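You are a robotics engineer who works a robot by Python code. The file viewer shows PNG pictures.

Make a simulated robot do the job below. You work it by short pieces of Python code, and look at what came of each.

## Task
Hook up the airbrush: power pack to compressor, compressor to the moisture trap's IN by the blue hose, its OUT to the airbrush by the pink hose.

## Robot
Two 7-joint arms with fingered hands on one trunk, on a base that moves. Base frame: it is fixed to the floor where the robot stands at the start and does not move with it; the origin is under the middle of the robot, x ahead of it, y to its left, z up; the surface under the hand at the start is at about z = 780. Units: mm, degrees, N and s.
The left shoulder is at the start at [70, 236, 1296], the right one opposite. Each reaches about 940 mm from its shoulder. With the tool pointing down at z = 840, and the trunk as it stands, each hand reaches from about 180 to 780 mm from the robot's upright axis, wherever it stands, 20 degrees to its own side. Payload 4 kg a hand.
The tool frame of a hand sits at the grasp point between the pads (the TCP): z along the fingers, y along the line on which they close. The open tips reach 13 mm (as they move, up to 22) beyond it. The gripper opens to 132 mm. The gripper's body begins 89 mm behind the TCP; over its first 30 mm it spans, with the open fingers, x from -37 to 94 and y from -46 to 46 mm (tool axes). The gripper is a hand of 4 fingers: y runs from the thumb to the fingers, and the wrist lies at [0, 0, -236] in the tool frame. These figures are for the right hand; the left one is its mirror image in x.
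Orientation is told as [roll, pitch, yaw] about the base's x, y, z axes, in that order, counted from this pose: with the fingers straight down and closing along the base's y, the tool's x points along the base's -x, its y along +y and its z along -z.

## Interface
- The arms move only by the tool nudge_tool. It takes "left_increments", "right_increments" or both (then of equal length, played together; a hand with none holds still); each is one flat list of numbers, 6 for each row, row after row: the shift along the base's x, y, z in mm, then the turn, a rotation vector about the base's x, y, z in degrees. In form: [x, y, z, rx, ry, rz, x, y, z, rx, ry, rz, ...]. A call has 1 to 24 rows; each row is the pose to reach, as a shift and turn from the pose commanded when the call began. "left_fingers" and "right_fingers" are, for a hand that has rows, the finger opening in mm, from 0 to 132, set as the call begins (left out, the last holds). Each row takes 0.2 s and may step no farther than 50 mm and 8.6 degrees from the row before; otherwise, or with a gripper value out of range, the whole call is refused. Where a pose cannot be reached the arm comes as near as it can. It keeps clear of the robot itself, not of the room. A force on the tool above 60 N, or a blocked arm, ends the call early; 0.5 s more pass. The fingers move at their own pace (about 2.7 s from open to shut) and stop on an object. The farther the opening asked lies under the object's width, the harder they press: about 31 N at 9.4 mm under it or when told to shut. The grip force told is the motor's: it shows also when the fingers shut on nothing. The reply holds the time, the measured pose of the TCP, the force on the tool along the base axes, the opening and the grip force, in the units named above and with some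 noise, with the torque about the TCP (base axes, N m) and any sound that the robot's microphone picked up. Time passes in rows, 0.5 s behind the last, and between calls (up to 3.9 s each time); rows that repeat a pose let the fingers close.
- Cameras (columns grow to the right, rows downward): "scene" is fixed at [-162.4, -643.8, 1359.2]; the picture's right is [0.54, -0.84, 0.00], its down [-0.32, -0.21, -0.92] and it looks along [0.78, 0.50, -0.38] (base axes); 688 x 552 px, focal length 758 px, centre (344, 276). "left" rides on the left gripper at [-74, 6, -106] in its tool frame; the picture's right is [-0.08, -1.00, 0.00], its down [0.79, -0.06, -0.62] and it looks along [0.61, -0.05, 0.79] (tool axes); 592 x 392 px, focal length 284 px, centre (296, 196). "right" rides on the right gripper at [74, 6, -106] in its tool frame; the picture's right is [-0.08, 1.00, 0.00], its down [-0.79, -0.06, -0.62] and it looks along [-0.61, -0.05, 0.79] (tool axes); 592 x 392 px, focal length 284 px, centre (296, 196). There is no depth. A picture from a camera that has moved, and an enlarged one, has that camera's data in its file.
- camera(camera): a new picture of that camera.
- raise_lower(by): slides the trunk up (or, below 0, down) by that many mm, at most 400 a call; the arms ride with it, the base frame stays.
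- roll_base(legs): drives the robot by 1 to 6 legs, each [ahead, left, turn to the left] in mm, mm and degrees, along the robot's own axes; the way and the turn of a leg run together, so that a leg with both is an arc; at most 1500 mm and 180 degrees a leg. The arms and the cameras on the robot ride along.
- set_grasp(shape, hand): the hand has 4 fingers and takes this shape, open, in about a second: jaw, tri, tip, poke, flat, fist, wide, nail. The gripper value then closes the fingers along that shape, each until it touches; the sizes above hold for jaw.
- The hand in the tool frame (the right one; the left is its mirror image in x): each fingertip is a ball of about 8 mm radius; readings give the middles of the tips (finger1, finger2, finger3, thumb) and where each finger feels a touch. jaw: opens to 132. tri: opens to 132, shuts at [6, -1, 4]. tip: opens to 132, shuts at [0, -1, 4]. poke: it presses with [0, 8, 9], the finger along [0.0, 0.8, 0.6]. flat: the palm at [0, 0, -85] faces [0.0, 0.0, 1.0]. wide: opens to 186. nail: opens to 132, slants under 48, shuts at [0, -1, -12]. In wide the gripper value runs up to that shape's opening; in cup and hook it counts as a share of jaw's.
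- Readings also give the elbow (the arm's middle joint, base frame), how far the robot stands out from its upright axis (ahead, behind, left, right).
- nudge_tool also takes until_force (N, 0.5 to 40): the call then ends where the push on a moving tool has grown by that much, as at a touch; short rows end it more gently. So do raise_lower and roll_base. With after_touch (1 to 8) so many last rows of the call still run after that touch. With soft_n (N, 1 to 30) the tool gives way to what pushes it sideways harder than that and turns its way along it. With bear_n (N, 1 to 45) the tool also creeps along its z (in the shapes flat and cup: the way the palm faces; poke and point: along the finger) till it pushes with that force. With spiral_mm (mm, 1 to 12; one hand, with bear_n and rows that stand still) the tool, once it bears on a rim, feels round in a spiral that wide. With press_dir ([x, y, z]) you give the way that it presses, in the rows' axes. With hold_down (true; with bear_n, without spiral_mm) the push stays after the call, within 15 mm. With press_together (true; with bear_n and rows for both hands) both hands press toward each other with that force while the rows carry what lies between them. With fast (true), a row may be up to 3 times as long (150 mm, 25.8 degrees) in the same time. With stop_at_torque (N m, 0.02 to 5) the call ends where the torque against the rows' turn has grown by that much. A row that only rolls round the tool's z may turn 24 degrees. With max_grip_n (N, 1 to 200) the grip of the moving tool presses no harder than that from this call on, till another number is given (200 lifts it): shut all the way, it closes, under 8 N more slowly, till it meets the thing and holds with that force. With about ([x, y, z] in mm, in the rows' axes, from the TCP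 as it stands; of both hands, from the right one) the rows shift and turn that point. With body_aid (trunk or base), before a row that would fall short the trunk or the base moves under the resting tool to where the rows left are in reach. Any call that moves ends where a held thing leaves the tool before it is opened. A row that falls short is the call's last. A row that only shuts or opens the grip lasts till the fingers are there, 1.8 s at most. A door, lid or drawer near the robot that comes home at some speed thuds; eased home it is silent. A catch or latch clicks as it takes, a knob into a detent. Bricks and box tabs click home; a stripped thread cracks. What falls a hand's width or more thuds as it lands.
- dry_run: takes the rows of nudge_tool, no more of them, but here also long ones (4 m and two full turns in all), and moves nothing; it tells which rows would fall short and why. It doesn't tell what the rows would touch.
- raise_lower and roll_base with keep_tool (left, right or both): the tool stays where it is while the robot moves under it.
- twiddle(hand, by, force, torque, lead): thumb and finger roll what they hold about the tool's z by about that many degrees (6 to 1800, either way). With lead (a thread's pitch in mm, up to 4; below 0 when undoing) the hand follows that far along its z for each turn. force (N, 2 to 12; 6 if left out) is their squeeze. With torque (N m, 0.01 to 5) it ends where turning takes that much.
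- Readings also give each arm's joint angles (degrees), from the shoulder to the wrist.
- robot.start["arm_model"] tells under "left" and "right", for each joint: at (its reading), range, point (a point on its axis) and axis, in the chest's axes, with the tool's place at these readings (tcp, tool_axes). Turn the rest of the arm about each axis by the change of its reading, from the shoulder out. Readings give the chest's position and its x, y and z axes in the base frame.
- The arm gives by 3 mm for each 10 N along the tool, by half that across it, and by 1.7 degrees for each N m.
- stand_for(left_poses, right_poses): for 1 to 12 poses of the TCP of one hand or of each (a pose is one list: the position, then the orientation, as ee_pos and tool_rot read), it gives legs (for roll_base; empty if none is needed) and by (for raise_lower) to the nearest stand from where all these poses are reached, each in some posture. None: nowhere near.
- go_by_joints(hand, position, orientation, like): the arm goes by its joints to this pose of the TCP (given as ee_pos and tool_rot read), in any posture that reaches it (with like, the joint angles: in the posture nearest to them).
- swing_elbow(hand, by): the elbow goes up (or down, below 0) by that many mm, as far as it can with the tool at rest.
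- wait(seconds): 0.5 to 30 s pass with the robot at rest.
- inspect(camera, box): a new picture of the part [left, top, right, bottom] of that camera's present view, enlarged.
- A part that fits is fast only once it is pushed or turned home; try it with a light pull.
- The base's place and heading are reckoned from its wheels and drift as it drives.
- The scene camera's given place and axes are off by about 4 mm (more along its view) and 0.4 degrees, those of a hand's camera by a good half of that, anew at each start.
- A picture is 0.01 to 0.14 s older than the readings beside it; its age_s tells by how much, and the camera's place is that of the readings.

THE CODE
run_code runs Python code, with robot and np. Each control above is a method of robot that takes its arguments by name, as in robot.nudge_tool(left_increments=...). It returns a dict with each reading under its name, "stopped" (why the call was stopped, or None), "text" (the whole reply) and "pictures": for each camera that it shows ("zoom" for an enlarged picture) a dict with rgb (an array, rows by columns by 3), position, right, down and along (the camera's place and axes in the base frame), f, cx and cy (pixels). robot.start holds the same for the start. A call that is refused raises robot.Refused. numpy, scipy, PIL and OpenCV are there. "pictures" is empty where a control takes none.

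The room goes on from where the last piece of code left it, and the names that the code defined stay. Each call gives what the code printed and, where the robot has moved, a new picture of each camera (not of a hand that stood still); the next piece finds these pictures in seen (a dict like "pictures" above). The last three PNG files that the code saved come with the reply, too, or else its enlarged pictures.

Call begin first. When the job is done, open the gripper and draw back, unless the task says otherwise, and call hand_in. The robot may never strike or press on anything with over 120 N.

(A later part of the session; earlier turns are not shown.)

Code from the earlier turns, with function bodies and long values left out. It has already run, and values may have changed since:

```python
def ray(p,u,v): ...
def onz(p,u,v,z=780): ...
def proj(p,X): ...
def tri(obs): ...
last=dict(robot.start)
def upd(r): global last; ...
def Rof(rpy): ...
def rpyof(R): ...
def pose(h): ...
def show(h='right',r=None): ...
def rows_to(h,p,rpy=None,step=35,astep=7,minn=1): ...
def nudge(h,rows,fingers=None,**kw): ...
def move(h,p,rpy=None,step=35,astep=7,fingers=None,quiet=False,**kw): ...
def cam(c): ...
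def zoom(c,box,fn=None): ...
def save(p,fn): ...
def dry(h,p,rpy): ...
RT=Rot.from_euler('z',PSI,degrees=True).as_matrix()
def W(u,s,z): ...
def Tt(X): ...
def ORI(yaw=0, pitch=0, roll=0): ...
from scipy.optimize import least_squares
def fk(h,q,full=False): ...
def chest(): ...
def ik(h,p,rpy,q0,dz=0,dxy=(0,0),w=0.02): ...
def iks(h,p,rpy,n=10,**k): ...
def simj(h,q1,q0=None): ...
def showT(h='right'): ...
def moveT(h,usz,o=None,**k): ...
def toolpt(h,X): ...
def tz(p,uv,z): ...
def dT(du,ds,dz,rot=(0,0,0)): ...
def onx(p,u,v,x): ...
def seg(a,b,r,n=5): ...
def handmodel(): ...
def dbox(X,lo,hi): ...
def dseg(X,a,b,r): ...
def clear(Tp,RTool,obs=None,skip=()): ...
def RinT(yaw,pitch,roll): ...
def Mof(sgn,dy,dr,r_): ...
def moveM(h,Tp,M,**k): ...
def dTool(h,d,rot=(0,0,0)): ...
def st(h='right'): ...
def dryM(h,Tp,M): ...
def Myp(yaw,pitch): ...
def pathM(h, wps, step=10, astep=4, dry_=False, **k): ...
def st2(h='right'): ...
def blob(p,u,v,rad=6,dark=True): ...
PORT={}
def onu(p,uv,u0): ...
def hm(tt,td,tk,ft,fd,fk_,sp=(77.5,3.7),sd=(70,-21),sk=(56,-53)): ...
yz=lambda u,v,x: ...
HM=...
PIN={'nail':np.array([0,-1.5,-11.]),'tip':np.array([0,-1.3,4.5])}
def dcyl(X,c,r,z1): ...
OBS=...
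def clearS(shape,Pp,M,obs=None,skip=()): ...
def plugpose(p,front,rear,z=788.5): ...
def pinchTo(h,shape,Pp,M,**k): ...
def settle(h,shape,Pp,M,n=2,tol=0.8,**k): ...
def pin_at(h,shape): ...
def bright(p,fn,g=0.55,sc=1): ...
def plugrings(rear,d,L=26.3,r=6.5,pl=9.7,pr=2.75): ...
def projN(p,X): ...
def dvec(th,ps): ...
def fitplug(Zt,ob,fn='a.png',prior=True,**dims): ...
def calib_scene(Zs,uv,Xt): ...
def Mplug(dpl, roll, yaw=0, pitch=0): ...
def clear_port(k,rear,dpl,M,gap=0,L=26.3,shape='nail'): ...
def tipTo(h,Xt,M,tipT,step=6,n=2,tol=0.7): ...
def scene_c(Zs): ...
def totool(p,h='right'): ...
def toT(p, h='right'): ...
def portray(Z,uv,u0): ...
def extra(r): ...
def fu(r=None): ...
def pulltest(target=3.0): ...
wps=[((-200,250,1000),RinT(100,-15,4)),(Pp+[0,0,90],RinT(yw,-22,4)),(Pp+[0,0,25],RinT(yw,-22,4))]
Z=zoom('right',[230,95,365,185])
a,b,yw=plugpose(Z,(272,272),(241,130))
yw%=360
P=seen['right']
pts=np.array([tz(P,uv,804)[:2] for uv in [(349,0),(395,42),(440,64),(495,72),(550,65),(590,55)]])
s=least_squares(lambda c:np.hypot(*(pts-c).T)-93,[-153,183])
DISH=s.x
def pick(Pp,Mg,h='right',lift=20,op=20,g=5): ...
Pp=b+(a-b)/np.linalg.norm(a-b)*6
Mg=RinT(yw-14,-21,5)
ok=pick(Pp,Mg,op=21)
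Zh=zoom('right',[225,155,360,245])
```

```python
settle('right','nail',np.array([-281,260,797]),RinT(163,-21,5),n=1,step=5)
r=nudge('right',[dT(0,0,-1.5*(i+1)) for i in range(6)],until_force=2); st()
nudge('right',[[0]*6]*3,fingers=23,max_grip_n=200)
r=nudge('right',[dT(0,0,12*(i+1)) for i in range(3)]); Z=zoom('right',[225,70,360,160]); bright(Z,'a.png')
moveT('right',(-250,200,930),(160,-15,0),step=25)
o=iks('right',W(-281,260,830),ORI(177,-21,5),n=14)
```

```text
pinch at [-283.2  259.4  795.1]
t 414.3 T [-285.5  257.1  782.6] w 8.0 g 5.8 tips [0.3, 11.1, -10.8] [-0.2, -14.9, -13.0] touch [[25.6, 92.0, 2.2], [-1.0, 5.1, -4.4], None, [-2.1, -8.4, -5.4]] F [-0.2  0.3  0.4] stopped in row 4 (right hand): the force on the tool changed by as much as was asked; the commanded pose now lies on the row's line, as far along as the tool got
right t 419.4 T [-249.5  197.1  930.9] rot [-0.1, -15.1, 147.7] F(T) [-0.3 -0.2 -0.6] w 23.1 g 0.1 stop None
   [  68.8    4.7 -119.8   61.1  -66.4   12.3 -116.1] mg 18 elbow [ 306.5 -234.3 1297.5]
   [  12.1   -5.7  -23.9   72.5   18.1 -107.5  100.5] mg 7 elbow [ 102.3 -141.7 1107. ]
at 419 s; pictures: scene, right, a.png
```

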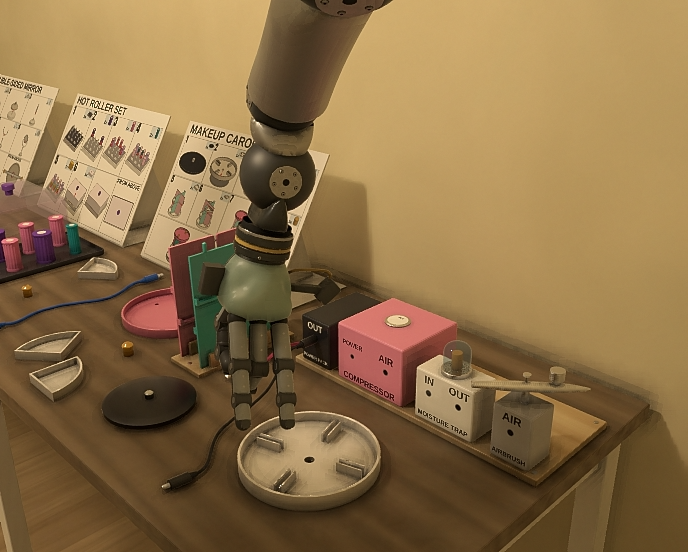

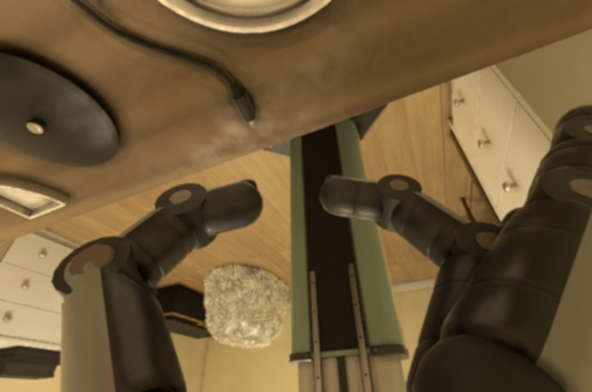

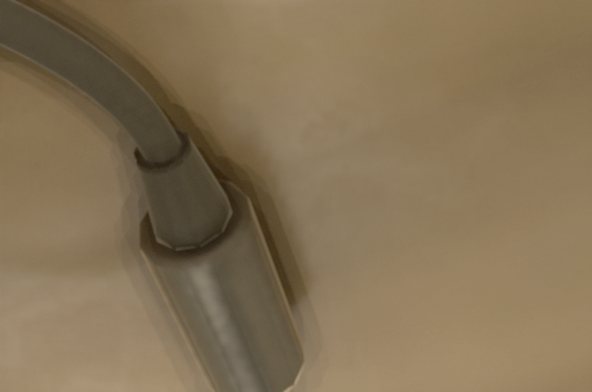

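```python
a,b,yw=plugpose(Z,(254,352),(193,216)); yw%=360
q,e,mg,el=ik('right',W(-290,200,900),ORI(177,-10,0),np.array([12,-6,-24,72,18,-107,100.])); print(q,e,mg)
def simj2(h,q1,q0=None,shape='nailopen'):
    q0=np.array(last[h+'_joint angles'] if q0 is None else q0);c,C=chest()
    for a_ in np.linspace(0,1,9):
        P,Q,pts=fk(h,q0+(q1-q0)*a_,True); M=RT.T@C@Q; T_=Tt(c+C@P); print(T_,clearS(shape,T_+M@PIN[shape],M),'elbow',Tt(c+C@pts[3]))
simj2('right',q)
qq=q
for P_,o in [((-281,260,790),(177,-21,5)),((-275,255,850),(200,-21,5)),((-240,230,870),(250,-21,10)),((-160,220,880),(310,-21,20)),((-60,268,850),(360,-21,40)),((-10,268,838),(360,-21,45))]:
    qq,e,mg,el=ik('right',W(*P_),ORI(*o),qq); print(P_,o,qq,'%.1f %.0f'%(e,mg))
```

```text
front [-299.3  265.3  788.5] rear [-275.4  262.4  788.5] len 24.1 yaw 172.9
[   0.     0.4  -16.5  101.8   10.5 -111.5   99.7] 0.010733314723821268 3.4612743237627654
[-252.2  198.2  934. ] (133.9, 'dish') elbow [-309.5  -36.2 1379.6]
[-229.4  329.4  929.7] (106.5, 'rack') elbow [-314.6  -14.6 1328. ]
[-201.8  436.3  963. ] (34.3, 'rack') elbow [-329.9    6.2 1277.4]
[-163.2  492.8 1012.7] (18.4, 'rack') elbow [-355.    26.  1229.8]
[-120.1  488.4 1048.9] (38.8, 'rack') elbow [-389.1   44.5 1186.9]
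[ -93.1  431.4 1048.5] (56.7, 'rack') elbow [-431.4   61.9 1150.1]
[-107.   345.7 1008.9] (105.9, 'rack') elbow [-480.5   78.2 1121. ]
[-175.3  260.8  949.4] (131.5, 'comp') elbow [-535.2   93.5 1100.7]
[-290.  200.  900.] (111.5, 'dish') elbow [-593.9  108.1 1090.4]
(-281, 260, 790) (177, -21, 5) [  13.6   -7.6  -22.7   63.1   22.1 -100.2   95.9] 0.0 15
(-275, 255, 850) (200, -21, 5) [  13.4   -2.9  -30.2   75.8    9.1 -110.6   91.3] 0.0 4
(-240, 230, 870) (250, -21, 10) [  16.8    8.8  -47.9   85.6    2.1 -105.9   63.4] 0.0 9
(-160, 220, 880) (310, -21, 20) [ 20.9  27.5 -53.2  96.1 -24.3 -71.3  43.1] 0.0 44
(-60, 268, 850) (360, -21, 40) [ 37.6  24.7 -57.5  57.5 -36.6  -2.2   7.1] 0.0 47
(-10, 268, 838) (360, -21, 45) [ 49.9  14.  -77.   28.5 -29.   23.   14.5] 0.0 27
at 419 s; pictures: none, as the robot has not moved
```

```python
pathM('right',[((-230,180,930),RinT(60,-10,0)),((-220,180,920),RinT(-30,-15,0))],step=25,astep=8); print(last['right_joint angles'],Tt(last['right_elbow']))
r=upd(robot.swing_elbow(hand='right',by=-250)); print(last['right_joint angles'],Tt(last['right_elbow']))
Pp=b+(a-b)/np.linalg.norm(a-b)*5.5
wps=[((-255,215,880),RinT(-100,-12,3)),(Pp+[0,0,60],RinT(yw-360,-15,4)),(Pp+[0,0,22],RinT(yw-360,-21,4))]
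pathM('right',wps,step=30,astep=7,dry_=True)
```

```text
end err [-0.3  1.4 -0.2] []
[69.0, 30.2, -101.8, 101.9, -74.7, -36.9, 102.1] [-331.8  -49.8 1315.9]
[57.6, 31.3, -85.8, 100.3, -83.5, -43.9, 97.4] [-358.7  -52.1 1269.5]
27 right hand would fall short: row 12, 13, 14, 15, 16, 17, 18, 19, 20, 21, 22, 23, 24 (row 12: joint 5, 7 at its end (1 is at the shoulder); short by 4.0 mm and 6.0 degrees; another posture of the arm reaches the last pose; with body_aid the robot looks for a place from which the rows are in reach)
at 426 s; pictures: scene, right
```

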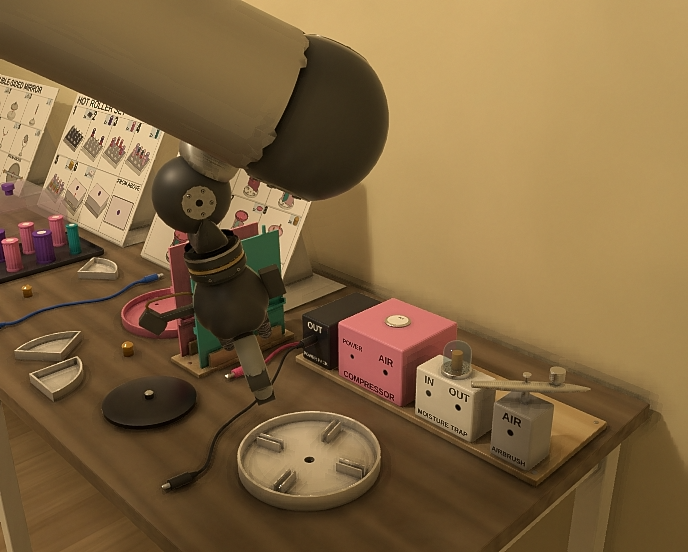

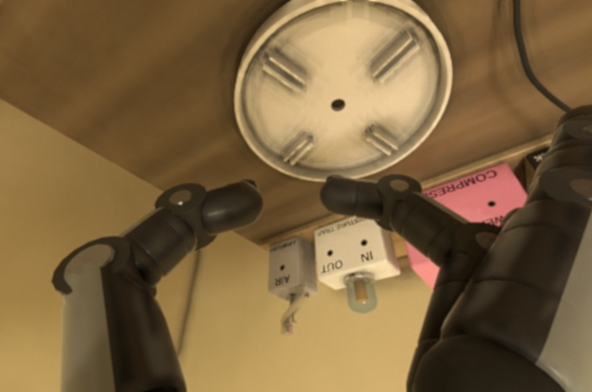

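```python
pathM('right',[((-170,220,930),RinT(0,-50,15))],step=25,astep=8); print(last['right_joint angles'],Tt(last['right_elbow']))
r=upd(robot.swing_elbow(hand='right',by=-250)); print(last['right_joint angles'],Tt(last['right_elbow']))
wps=[((-220,215,900),RinT(-45,-20,15)),((-255,225,870),RinT(-110,-10,3)),(Pp+[0,0,55],RinT(yw-360,-15,4)),(Pp+[0,0,22],RinT(yw-360,-21,4))]
pathM('right',wps,step=30,astep=7,dry_=True)
```

```text
end err [ 4.1  1.  -0.5] []
[74.0, 32.0, -141.9, 108.8, 29.5, -60.5, 26.1] [-335.5  -63.8 1328.2]
[-11.3, 18.3, -28.9, 109.5, 12.4, -41.7, -58.4] [-661.5    6.7 1102.1]
32 right hand would fall short: row 23 (row 23: joint 3 at its end (1 is at the shoulder); short by 3.0 mm and 192.0 degrees; another posture of the arm reaches the last pose; with body_aid the robot looks for a place from which the rows are in reach)
at 431 s; pictures: scene, right
```

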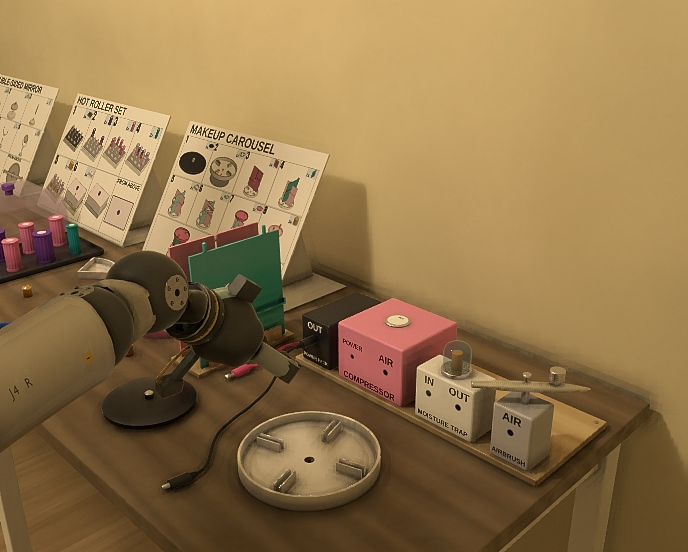

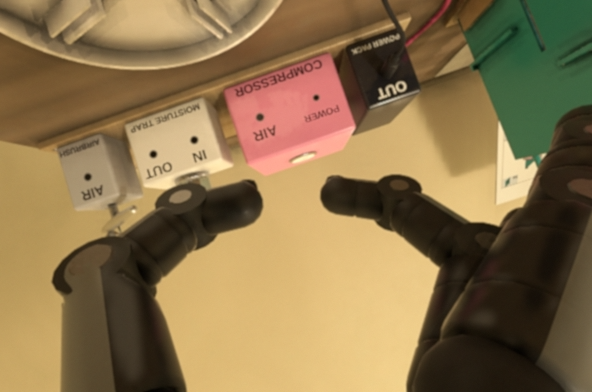

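```python
pathM('right',wps[:2],step=25,astep=7); print(last['right_joint angles'],Tt(last['right_elbow']))
pathM('right',wps[2:],step=20,astep=6,dry_=True)
pathM('right',wps[2:],step=20,astep=6,fingers=21); nudge('right',[[0]*6]); print(last['right_joint angles'],Tt(last['right_elbow']))
Z=zoom('right',[230,95,365,185]); bright(Z,'a.png')
```

```text
end err [-0.8  0.3 -0.9] []
[18.9, 12.0, -57.9, 87.7, 66.8, -108.2, 7.7] [-494.1   55.3 1117.5]
16 every row is in reach
end err [ 1.  -3.1 -0.4] []
[18.6, -7.2, -32.8, 59.0, 63.7, -106.4, 65.6] [-490.7  159.6 1121.8]
at 440 s; pictures: scene, right, a.png
```

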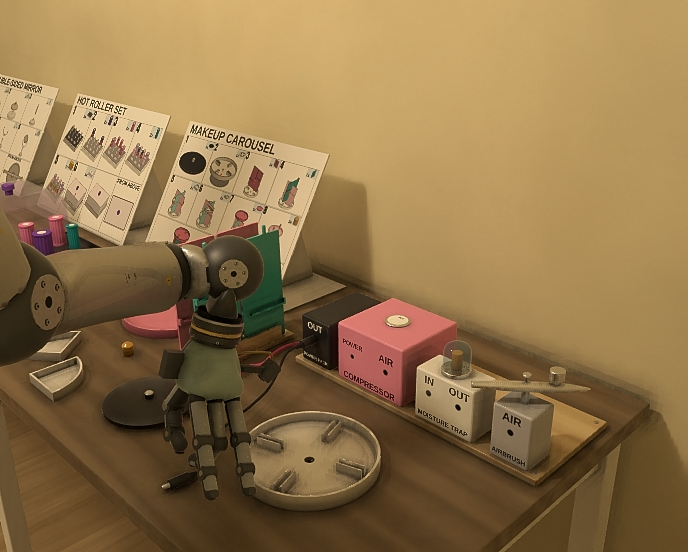

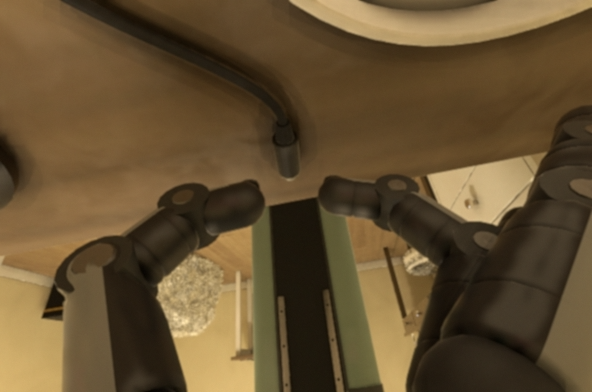

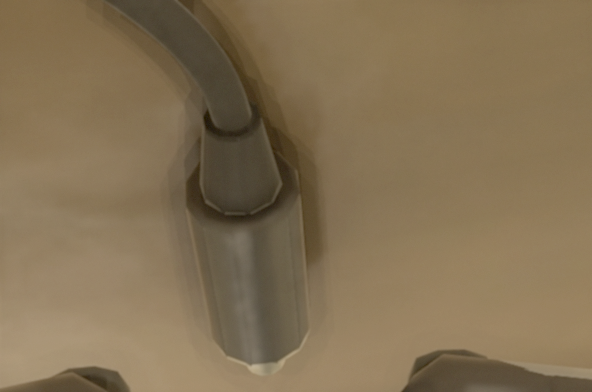

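```python
a,b,yw=plugpose(Z,(259,322),(243,186))
Pp=b+(a-b)/np.linalg.norm(a-b)*5; Mg=RinT(yw,-22,4); print([clearS(sh,Pp+[0,0,2],Mg,skip=('table',)) for sh in ('nail','nailopen')])
ok=pick(Pp,Mg,op=20); print(ok)
Zh=zoom('right',[225,155,360,245]); bright(Zh,'a.png')
wps=[((-265,250,840),RinT(yw+20,-20,6)),((-235,228,862),RinT(235,-22,10)),((-180,215,868),RinT(280,-25,15)),((-120,235,865),RinT(325,-25,25)),((-70,268,850),RinT(360,-25,38))]
pathM('right',wps[:3],dry_=True)
```

```text
front [-300.7  267.7  788.5] rear [-275.4  263.9  788.5] len 25.5 yaw 171.4
[(8.9, 'disc'), (6.0, 'disc')]
pinch at [-277.6  264.4  807. ]
t 442.1 T [-282.   262.7  796.9] w 21.1 g 0.0 tips [-0.4, 18.2, -11.3] [0.0, -20.3, -13.0] touch None F [-0.2  0.2  0.8] None
  pinch [-277.7  264.3  807. ]
STOPPED HIGH
False
29 every row is in reach
at 442 s; pictures: scene, right, a.png
```

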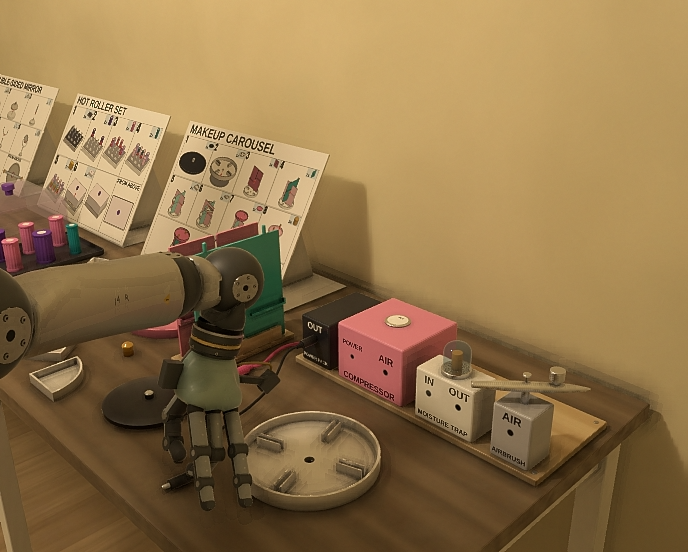

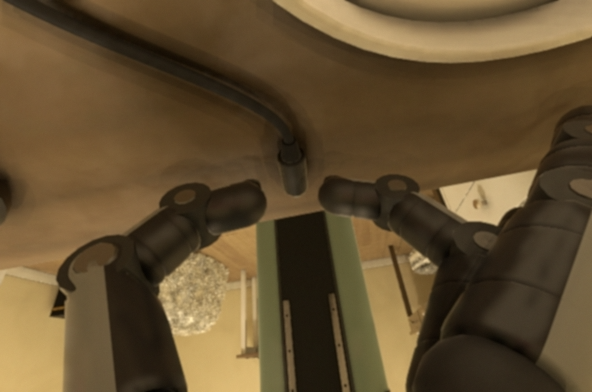

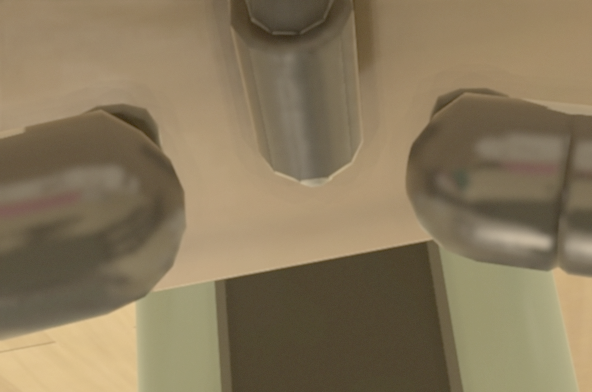

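```python
print(last['text'][-1100:])
```

```text
e: 0.1
left_shape: jaw
left_fingertips: [[-23.3, 74.0, 4.9], [0.2, 74.1, 5.6], [22.5, 74.1, 5.0], [-0.5, -75.1, 4.3]]
left_joint angles: [29.7, 118.4, -16.6, 119.6, -83.5, 36.8, -138.0]
left_elbow: [105.9, 606.9, 1589.7]
right_ee_pos: [363.4, -82.2, 796.9]
right_tool_rot: [4.1, -21.6, 158.1]
right_ft_force: [-0.2, 0.2, 0.8]
right_ft_torque: [-0.02, -0.02, -0.02]
right_gripper_width: 21.1
right_grip_force: 0.0
right_shape: nail
right_fingertips: [[21.6, 102.4, -12.9], [-0.4, 18.2, -11.3], [-24.1, 101.4, -10.1], [0.0, -20.3, -13.0]]
right_joint angles: [13.4, -8.0, -23.4, 64.5, 34.3, -102.2, 89.1]
right_elbow: [115.8, -131.8, 1107.8]
right hand out of reach, approached as far as the arm can: row 2 (row 2: the arm would meet the robot's body; short by 4.0 mm and 0.0 degrees)
right joints allow a turn about the tool's z of: [0.0, -40.0]
trunk travel left (down, up): [-916.0, 24.0]
robot x, y, heading: [-21.4, 75.9, -11.8]
stands out: [557.0, 288.0, 627.0, 298.0]
chest position: [-20.9, 78.7, 1434.5]
chest axes: [[0.9784, -0.2067, -0.002], [0.2067, 0.9784, -0.0019], [0.0024, 0.0014, 1.0]]
at 442 s; pictures: none, as the robot has not moved
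```

```python
nudge('right',[dT(0,0,10),dT(0,0,18)])
r=upd(robot.roll_base(legs=[[0,90,0]],keep_tool='right')); print(r['stopped'],r['robot x, y, heading'],r['right_joint angles']); st()
nudge('right',[[0]*6]); Z=zoom('right',[230,95,365,185]); bright(Z,'a.png')
dryM('right',Pp+[0,0,-14],Mg)
```

```text
None [-5.2, 162.1, -11.8] [9.5, -0.1, -17.0, 75.4, 28.1, -107.7, 86.9]
t 445.5 T [-282.7  259.8  813.9] w 21.1 g 0.1 tips [-0.4, 18.2, -11.3] [0.0, -20.3, -13.0] touch None F [ 0.1 -0.7  0.2] None
right [365.4 -80.7 774.5] [  4.3 -21.9 157.5] -> every row is in reach
at 446 s; pictures: scene, right, left, a.png
```

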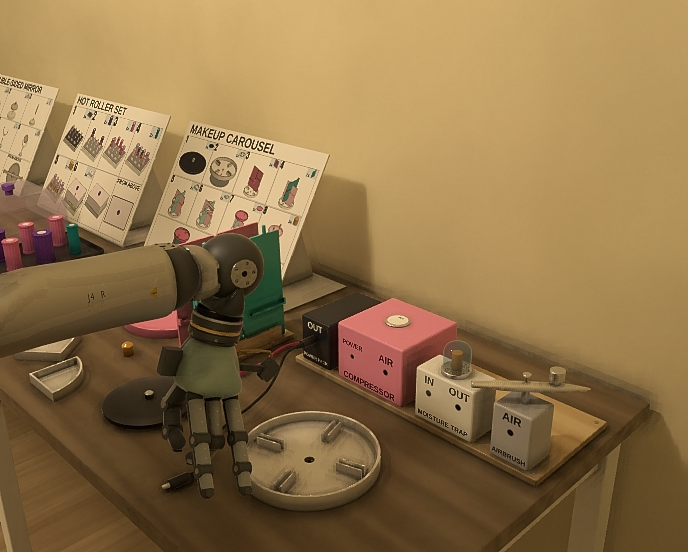

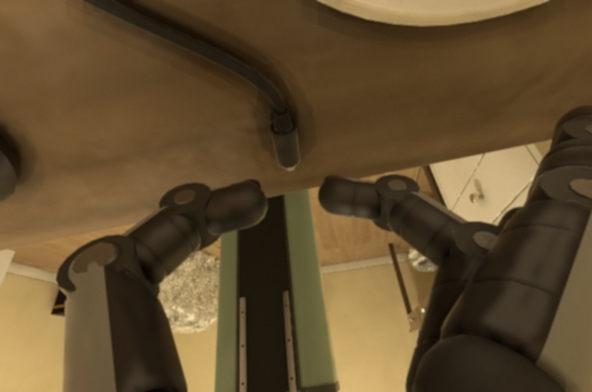

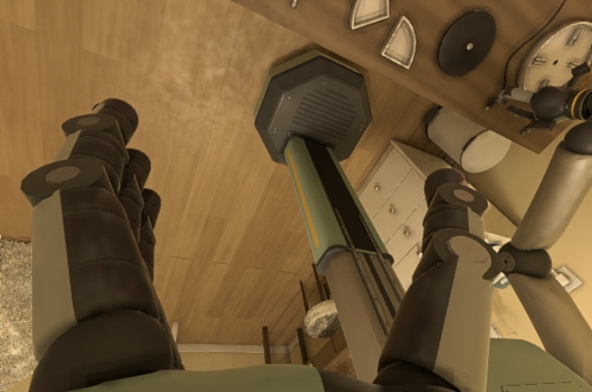

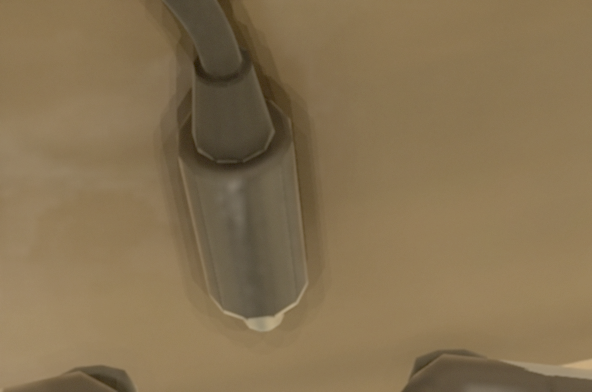

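```python
a,b,yw=plugpose(Z,(257,276),(235,135))
Pp=b+(a-b)/np.linalg.norm(a-b)*5; Mg=RinT(yw,-22,4)
ok=pick(Pp,Mg,op=20); print(ok)
Zh=zoom('right',[225,155,360,245]); bright(Zh,'a.png')
wps=[((-265,250,840),RinT(yw+20,-20,6)),((-235,228,862),RinT(235,-22,10)),((-180,215,868),RinT(280,-25,15)),((-120,235,865),RinT(325,-25,25)),((-70,268,850),RinT(360,-25,38))]
if ok:
    pathM('right',wps[:3],dry_=True); pathM('right',wps[:3]); st2()
    if last.get('right_touch'): pathM('right',wps[3:],dry_=True); pathM('right',wps[3:]); st2()
    print(last['right_joint angles'])
    Zh=zoom('right',[225,155,360,245]); bright(Zh,'b.png')
```

```text
front [-301.4  267.   788.5] rear [-276.3  263.5  788.5] len 25.3 yaw 172.0
pinch at [-282.2  265.   798.3]
t 449.5 T [-285.5  262.7  780.8] w 20.9 g 0.1 tips [-0.4, 18.2, -11.3] [0.6, -19.1, -12.7] touch None F [ 0.1 -0.6 -0.5] stopped in row 7 (right hand): the force on the tool changed by as much as was asked; the commanded pose now lies on the row's line, as far along as the tool got
  pinch [-281.2  264.3  790.9]
  pinch [-282.8  263.5  789.9] [None, None, None, [6.0, -20.7, -4.2]]
t 453.1 T [-285.3  261.9  779.1] w 9.7 g 5.0 tips [0.7, 11.0, -10.9] [0.6, -15.3, -13.0] touch [[25.3, 96.7, -2.8], [-0.2, 5.4, -11.2], None, [1.2, -8.2, -11.1]] F [-0.1 -0.4  4.2] None
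    spare [22.9, 98.5, -7.6] [-23.5, 87.6, -1.6]
t 454.3 T [-285.5  262.7  798.2] w 8.2 g 3.1 tips [0.1, 12.2, -9.1] [0.6, -15.3, -13.0] touch [None, [0.3, 4.7, -10.2], None, [1.3, -8.5, -10.0]] F [ 0.1 -0.8  0. ] None
    spare [22.7, 90.2, -2.6] [-22.4, 88.9, -2.0]
True
30 every row is in reach
end err [-1.3 -0.7  0.6] []
t 461.0 T [-181.3  214.3  868.6] w 8.1 g 2.7 tips [0.1, 12.2, -9.1] [0.6, -15.3, -13.0] touch [None, [-0.4, 4.9, -9.6], None, [0.9, -8.1, -9.6]] F [-0.5 -0.7 -0.9] None
    spare [22.8, 91.0, -3.4] [-22.6, 90.9, -3.2]
23 every row is in reach
end err [ 1.3 -0.1 -0.4] []
t 465.9 T [-68.7 267.9 849.6] w 8.1 g 3.3 tips [0.1, 12.2, -9.1] [0.6, -15.3, -13.0] touch [None, [0.1, 4.6, -9.3], None, [0.8, -8.0, -9.3]] F [ 0.3 -0.4 -0.4] None
    spare [22.8, 91.0, -3.4] [-22.6, 90.9, -3.2]
[33.8, 36.0, -57.4, 66.3, -32.8, -0.8, 8.1]
at 466 s; pictures: scene, right, a.png, b.png
```

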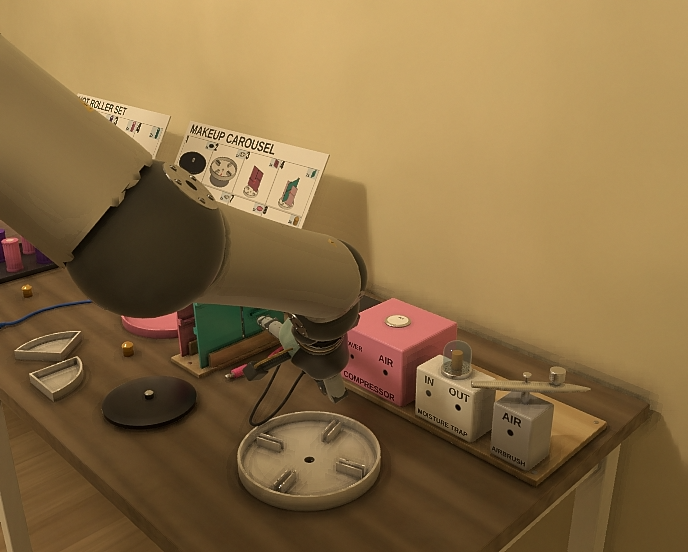

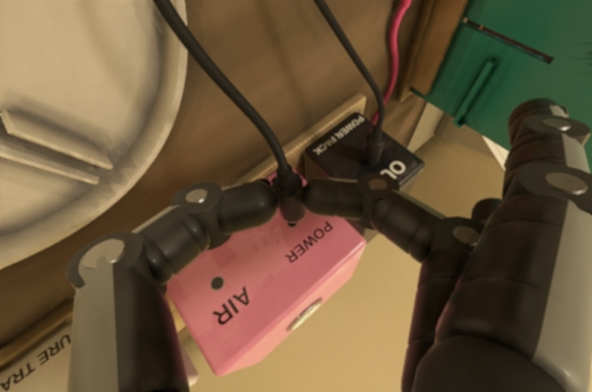

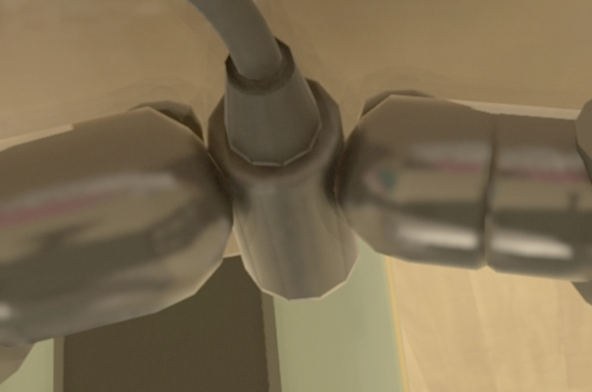

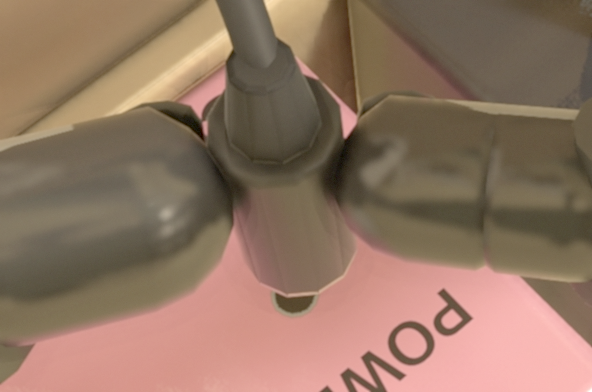

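```python
ob=dict(rel_x=259,rel_y=63,rear_l=206,rear_r=343,rear_b=185,front_l=240,front_r=356,front_b=296)
rear,dpl=fitplug(totool(Zh),ob); tipT=rear+36*dpl
for ro in range(25,60,5): print(ro,clear_port('POWER',rear,dpl,Mplug(dpl,ro)),end=' ')
r=upd(robot.raise_lower(by=-140,keep_tool='right')); print(r['stopped']); st()
Mi=Mplug(dpl,45)
tipTo('right',PORT['POWER']+[-20,0,0],Mi,tipT); st(); print(last['right_joint angles'])
Ph=cam('right'); Zh=zoom('right',[240,165,365,248]); bright(Zh,'b.png')
```

```text
rear [  7.3  -2.9 -11.6] theta 23.6 psi 0.4 axis at x=0 [ 0.  -2.9 -8.4] res [ 1.6  0.8 -1.8 -0.7 -1.1  0.8  0.1  0.2 -0.9]
25 (-5.6, 'PP') 30 (0.7, 'PP') 35 (6.7, 'PP') 40 (9.3, 'comp') 45 (9.3, 'comp') 50 (9.3, 'comp') 55 (8.9, 'dish') None
t 468.5 T [-67.5 268.3 850.8] w 8.1 g 3.2 tips [0.1, 12.2, -9.1] [0.6, -15.3, -13.0] touch [None, [0.5, 4.4, -8.9], None, [0.8, -7.6, -9.7]] F [-0.2 -0.1 -0.3] None
tip at [-12.8 268.6 837.8] None []
t 470.6 T [-37.4 276.2 834.4] w 8.3 g 2.6 tips [0.1, 12.2, -9.1] [0.6, -15.3, -13.0] touch [None, [-0.5, 4.7, -9.0], None, [1.0, -8.5, -10.6]] F [0.5 0.3 0.8] None
[40.6, 41.2, -53.0, 75.5, -43.0, 2.3, 19.4]
at 471 s; pictures: scene, right, left, a.png, b.png
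```

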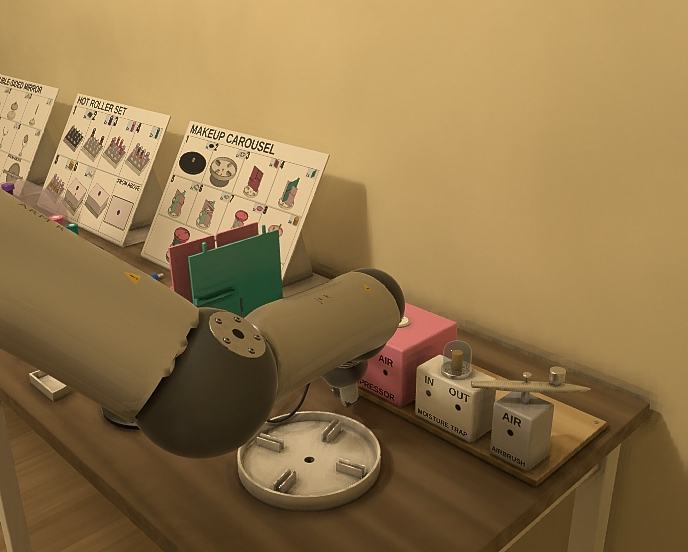

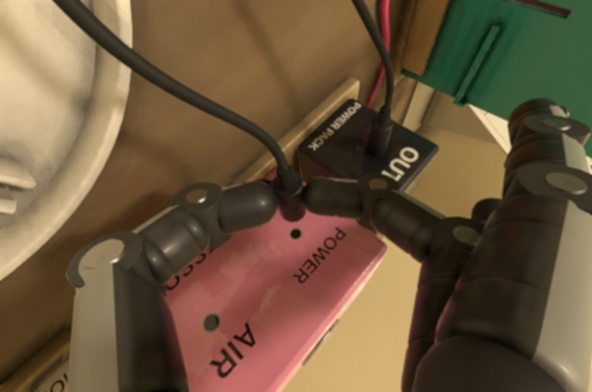

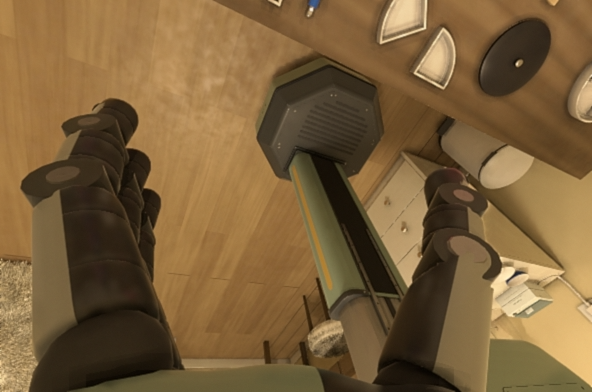

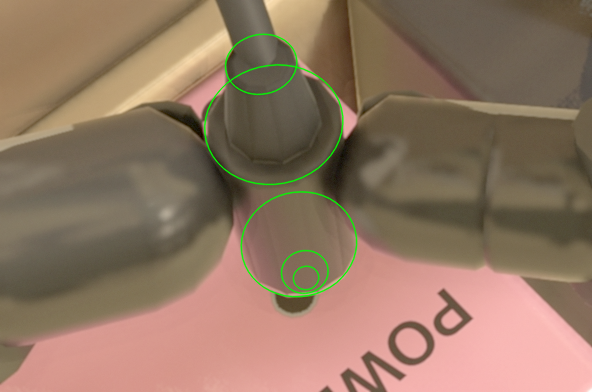

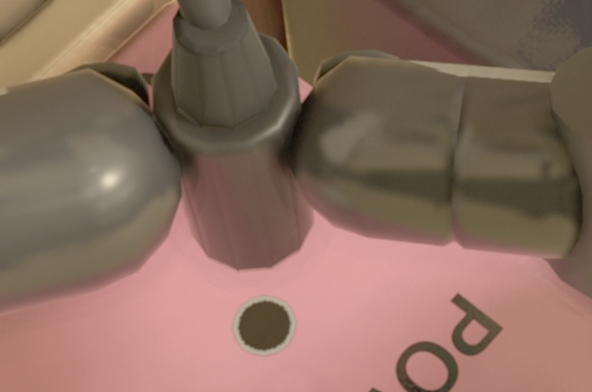

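```python
def locate(obs,h='right'):
    # obs: (picture,(u,v),port name); shift of the surveyed ports in the present arm frame
    def f(d): return np.concatenate([(proj(toT(p,h),PORT[k]+d)-uv)*284/p['f'] for p,uv,k in obs])
    s=least_squares(f,[0,0,0]); print('shift',s.x,'res',s.fun); return s.x
dl=locate([(Zh,np.array([265,325.]),'POWER'),(Ph,np.array(blob(Ph,211,322,11)),'AIR')])
Pt=PORT['POWER']+dl; p,R=pose('right'); print('port',Pt,'tip',Tt(p+R@tipT),'dir',(RT.T@R@dpl).round(3).tolist())
tipTo('right',Pt-[9,0,0],Mi,tipT,step=4,n=3,tol=0.5); st()
Ph=cam('right'); Zh=zoom('right',[240,165,365,248]); bright(Zh,'b.png')
print('pred port',proj(toT(Zh),Pt),'pred AIR',proj(toT(Ph),PORT['AIR']+dl),'tip+9',proj(totool(Zh),tipT+9*dpl))
```

```text
shift [ 1.7 -0.6  0.1] res [ 0.2  0.2 -0.2 -0.2]
port [  7.9 267.5 837.5] tip [-12.8 268.6 837.8] dir [1.0, -0.003, -0.001]
tip at [ -1.2 267.6 837.3] None []
t 472.4 T [-25.9 275.  833.8] w 8.3 g 2.8 tips [0.1, 12.2, -9.1] [0.6, -15.3, -13.0] touch [None, [0.1, 5.4, -9.2], None, [1.5, -7.9, -10.0]] F [-1.   0.1  0. ] None
pred port [267.  287.2] pred AIR [205.4 319.1] tip+9 [265.8 284.8]
at 472 s; pictures: scene, right, b.png
```

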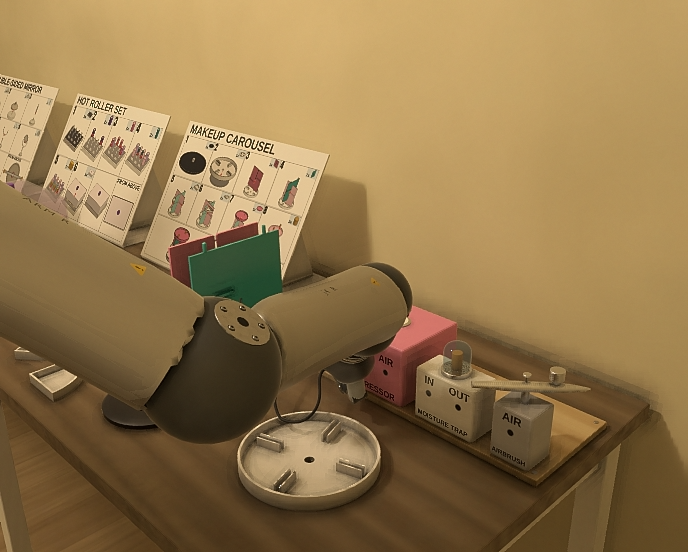

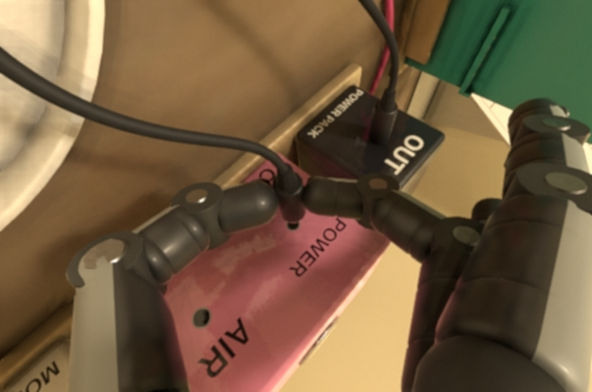

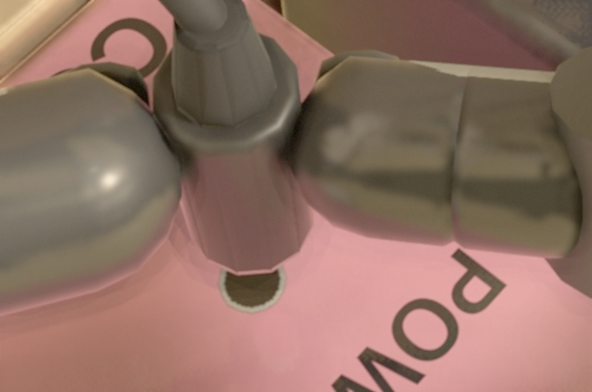

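```python
def servo(obs,k):
    dl=locate(obs); p,R=pose('right'); e=PORT[k]+dl-Tt(p+R@tipT); print('port - tip',e); return e
e=servo([(Zh,np.array([252,281.]),'POWER'),(Ph,np.array(blob(Ph,201,317,11)),'AIR')],'POWER')
nudge('right',[dT(0,e[1],e[2])]*3)
Ph=cam('right'); Zh=zoom('right',[240,165,365,248]); bright(Zh,'b.png')
print('tip+gap',proj(totool(Zh),tipT+e[0]*dpl))
```

```text
shift [ 2.3 -1.1 -1.6] res [ 0.4  0.4 -0.4 -0.4]
port - tip [ 9.7 -0.5 -1.4]
tip+gap [266.3 287.2]
at 473 s; pictures: scene, b.png
```

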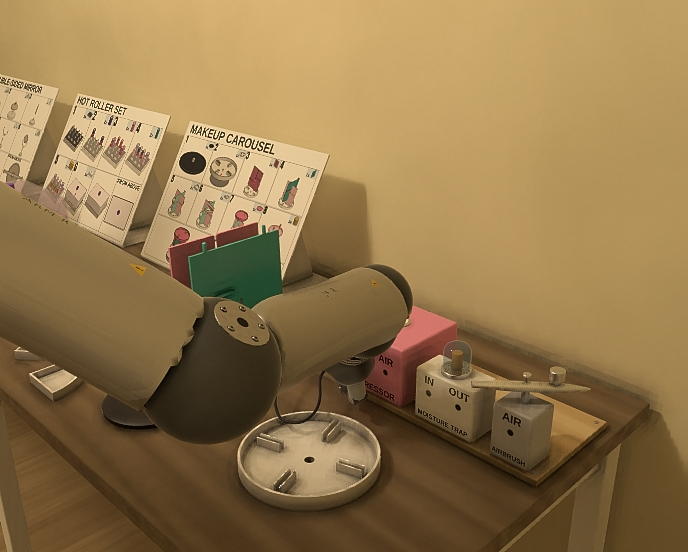

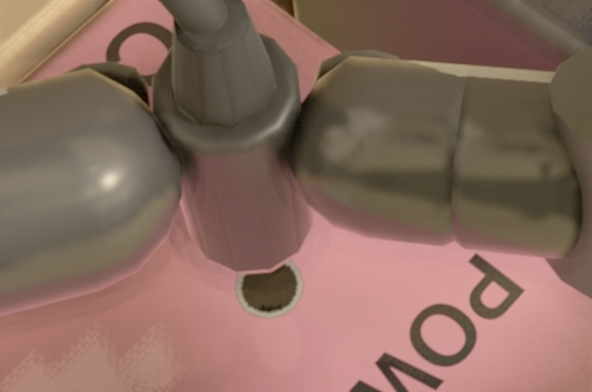

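```python
p,R=pose('right'); u_face=Tt(p+R@tipT)[0]+e[0]
r=nudge('right',[dT(1.5*(i+1),0,0) for i in range(13)],until_force=2.5); st2(); extra(r)
p,R=pose('right'); print('depth',Tt(p+R@tipT)[0]-u_face)
Ph=cam('right'); Zh=zoom('right',[240,165,365,248]); bright(Zh,'b.png')
```

```text
t 476.2 T [ -6.5 273.  833.7] w 6.7 g 2.9 tips [0.5, 10.1, -11.2] [0.6, -15.3, -13.0] touch [None, [-0.1, 6.0, -3.7], None, [2.1, -8.6, -3.6]] F [-0.9  0.1  0.5] None
    spare [22.8, 91.0, -3.4] [-22.6, 90.9, -3.2]
depth 8.925184917198129
at 476 s; pictures: scene, right, b.png
```

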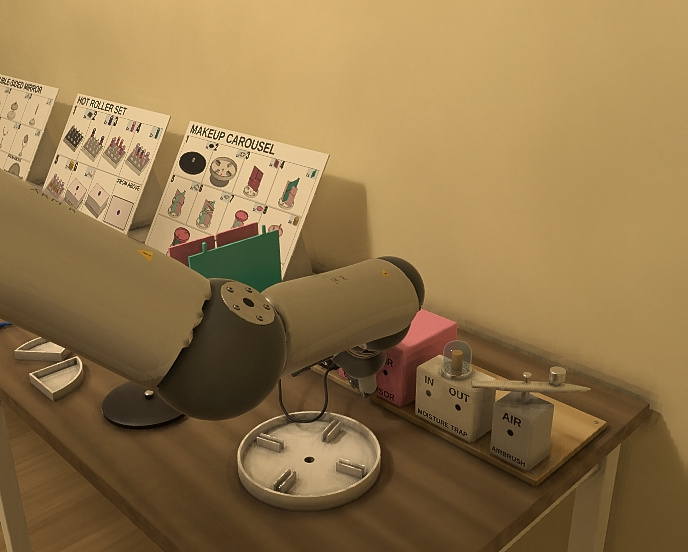

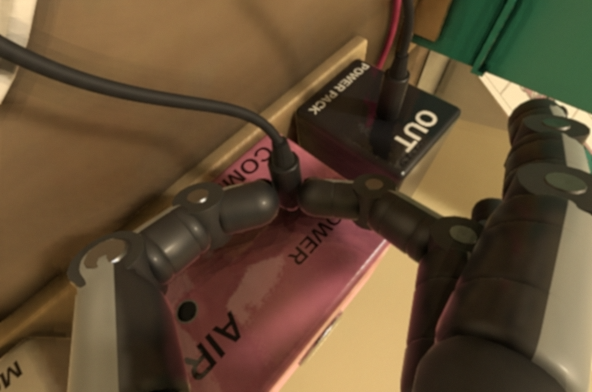

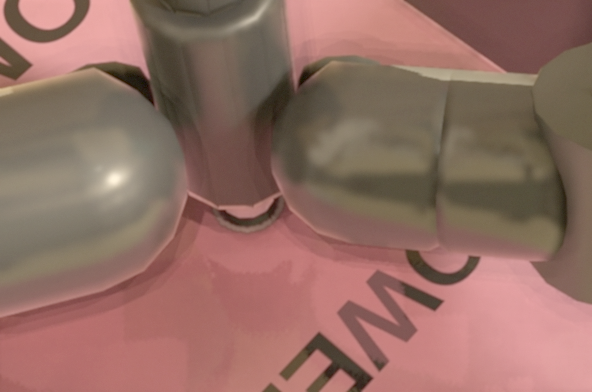

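```python
Zh=zoom('right',[215,130,365,230]); bright(Zh,'b.png'); Ph=cam('right')
```

```text
at 476 s; pictures: b.png
```

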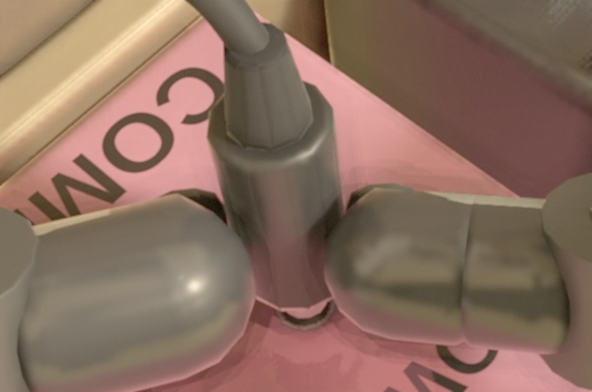

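```python
ob=dict(rel_x=255,rel_y=47,rear_l=208,rear_r=334,rear_b=172,front_b=310,front_x=293,pin_x=302)
r2,d2=fitplug(totool(Zh),ob,prior=False)
dl=locate([(Zh,np.array([305,303.]),'POWER'),(Ph,np.array(blob(Ph,187,311,12)),'AIR')])
p,R=pose('right'); print('port',PORT['POWER']+dl,'tip',Tt(p+R@(r2+36*d2)),'front',Tt(p+R@(r2+26.3*d2)),'rear',Tt(p+R@r2),'dir',(RT.T@R@d2).round(3).tolist(),'pinch',pin_at('right','nail'))
```

```text
rear [16.8 -3.6 -9.4] theta 18.1 psi 0.2 axis at x=0 [ 0.  -3.6 -4. ] res [ 1.8  1.5 -2.8 -0.1 -1.8  0.3  2.1 -0.9]
shift [-0.1 -2.1 -1. ] res [-0.1 -0.1  0.1  0.1]
port [  6.1 266.  836.5] tip [ 10.1 266.7 835. ] front [  0.5 267.3 834.3] rear [-25.7 269.1 832.5] dir [0.995, -0.067, 0.067] pinch [-10.9 264.8 839.8]
at 476 s; pictures: a.png
```

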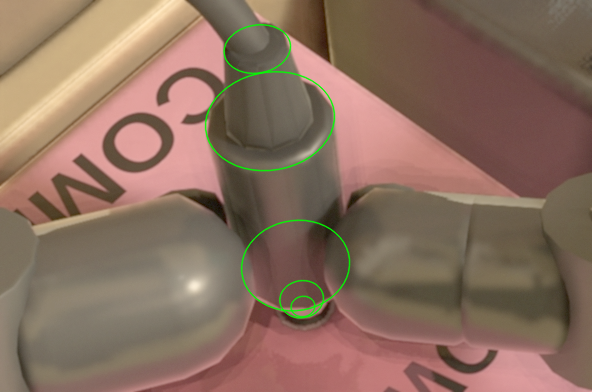

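```python
p,R=pose('right'); M=RT.T@R; print([clearS('nail',pin_at('right','nail')+[d,0,0],M) for d in (0,6)])
for g in (8,14,22):
    r=nudge('right',[[0]*6]*4,fingers=0,max_grip_n=g); st2()
    if not last.get('right_touch'): break
def pushin(n=6,step=2.2,fmax=16):
    snapped=False
    for k in range(n):
        f=fu(); cy=np.clip(f[1:]*0.15,-0.7,0.7)
        r=nudge('right',[dT(step/2,cy[0]/2,cy[1]/2),dT(step,*cy),dT(step,*cy),dT(step,*cy)],until_force=14); st(); extra(r)
        if 'snap' in r['text'] or 'click' in r['text']: snapped=True; break
        if r['stopped'] or fu()[0]<-fmax or not last.get('right_touch'): break
    return snapped
if last['right_grip_force']>12: print(pushin())
Zh=zoom('right',[215,130,365,230]); bright(Zh,'b.png')
```

```text
[(6.8, 'comp'), (0.8, 'comp')]
t 477.1 T [ -6.5 272.8 833.7] w 6.2 g 4.0 tips [0.5, 10.1, -11.2] [-0.3, -13.9, -11.9] touch [None, [1.1, 4.9, -4.8], None, [1.8, -7.4, -3.0]] F [-0.8  0.  -0. ] None
    spare [23.1, 89.0, -1.9] [-23.3, 89.8, -2.4]
t 478.0 T [ -6.5 272.8 833.9] w 5.5 g 6.4 tips [0.5, 10.1, -11.2] [-0.3, -13.9, -11.9] touch [None, [-0.4, 5.6, -3.0], None, [2.6, -7.5, -2.9]] F [-0.6  0.1  0.4] None
    spare [22.9, 80.4, 2.3] [-23.1, 80.9, 3.2]
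t 478.9 T [ -6.5 272.8 833.8] w 5.4 g 10.4 tips [0.5, 10.1, -11.2] [-0.3, -13.9, -11.9] touch [None, [0.2, 5.0, -3.0], None, [1.7, -8.0, -3.3]] F [-1.1  0.1  0.6] None
    spare [23.2, 77.0, 4.2] [-23.0, 78.0, 3.6]
at 479 s; pictures: scene, b.png
```

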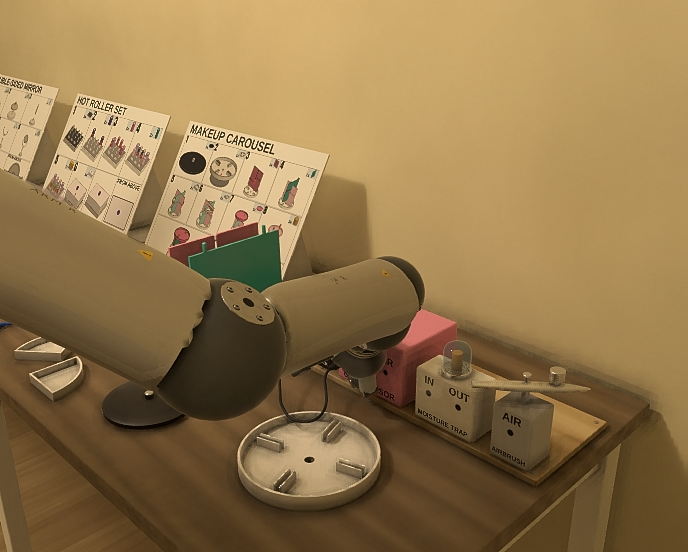

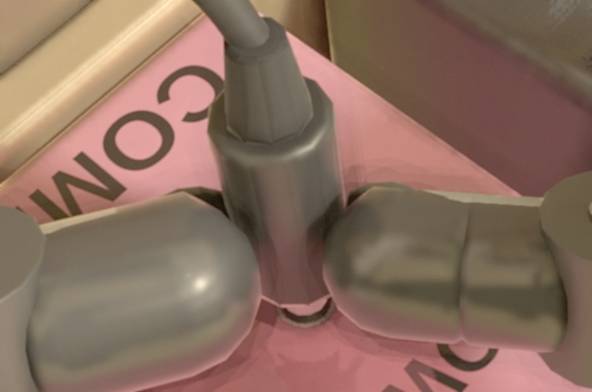

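```python
r=nudge('right',[dT(1,0,0),dT(2,0,0),dT(2.5,0,0),dT(2.5,0,0),dT(2.5,0,0)],until_force=7); st()
if fu()[0]>-4: r=nudge('right',[dT(1,0,0),dT(1.5,0,0),dT(1.5,0,0),dT(1.5,0,0)],until_force=7); st()
Zh=zoom('right',[215,130,365,230]); bright(Zh,'b.png')
```

```text
t 480.2 T [ -4.9 273.8 832.7] w 4.2 g 22.0 tips [0.0, 9.7, -10.2] [-0.3, -13.9, -11.9] touch [None, [0.4, 5.0, -3.1], None, [0.2, -7.7, -3.3]] F [-3.5 -1.1  0.7] None
t 481.2 T [ -4.6 273.7 832.7] w 3.9 g 21.9 tips [0.0, 9.7, -10.2] [-0.3, -13.9, -11.9] touch [None, [-0.3, 4.7, -2.9], None, [1.3, -8.0, -3.4]] F [-5.  -0.9  1.2] None
at 481 s; pictures: scene, b.png
```

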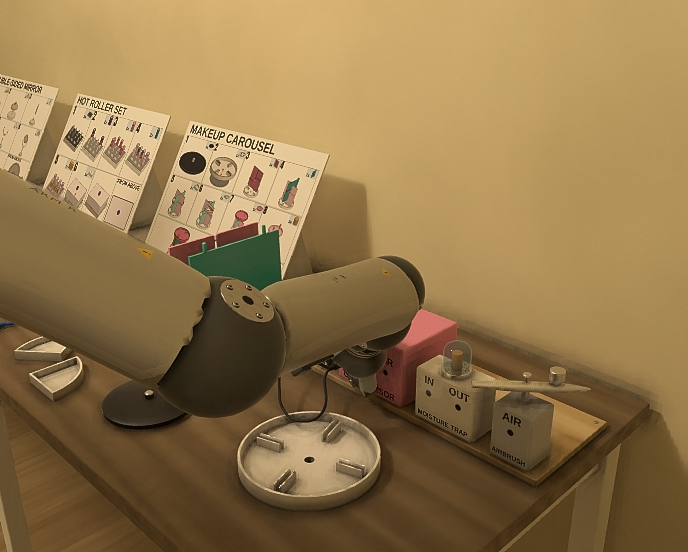

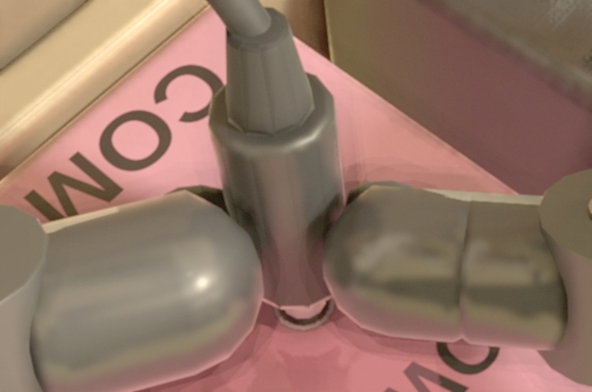

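```python
nudge('right',[dT(-1.2,0,0)]*2); print(fu())
nudge('right',[[0]*6]*3,fingers=21,max_grip_n=200); st2()
Zh=zoom('right',[215,130,365,230]); bright(Zh,'b.png'); Ph=cam('right')
```

```text
[-3.1 -1.2  1.1]
t 483.6 T [ -2.5 274.5 832.7] w 20.8 g 0.0 tips [-0.1, 18.0, -10.3] [0.6, -19.7, -11.5] touch None F [-0.6 -0.4  0.3] None
    spare [23.0, 98.0, -8.5] [-22.1, 102.6, -11.9]
at 484 s; pictures: scene, right, b.png
```

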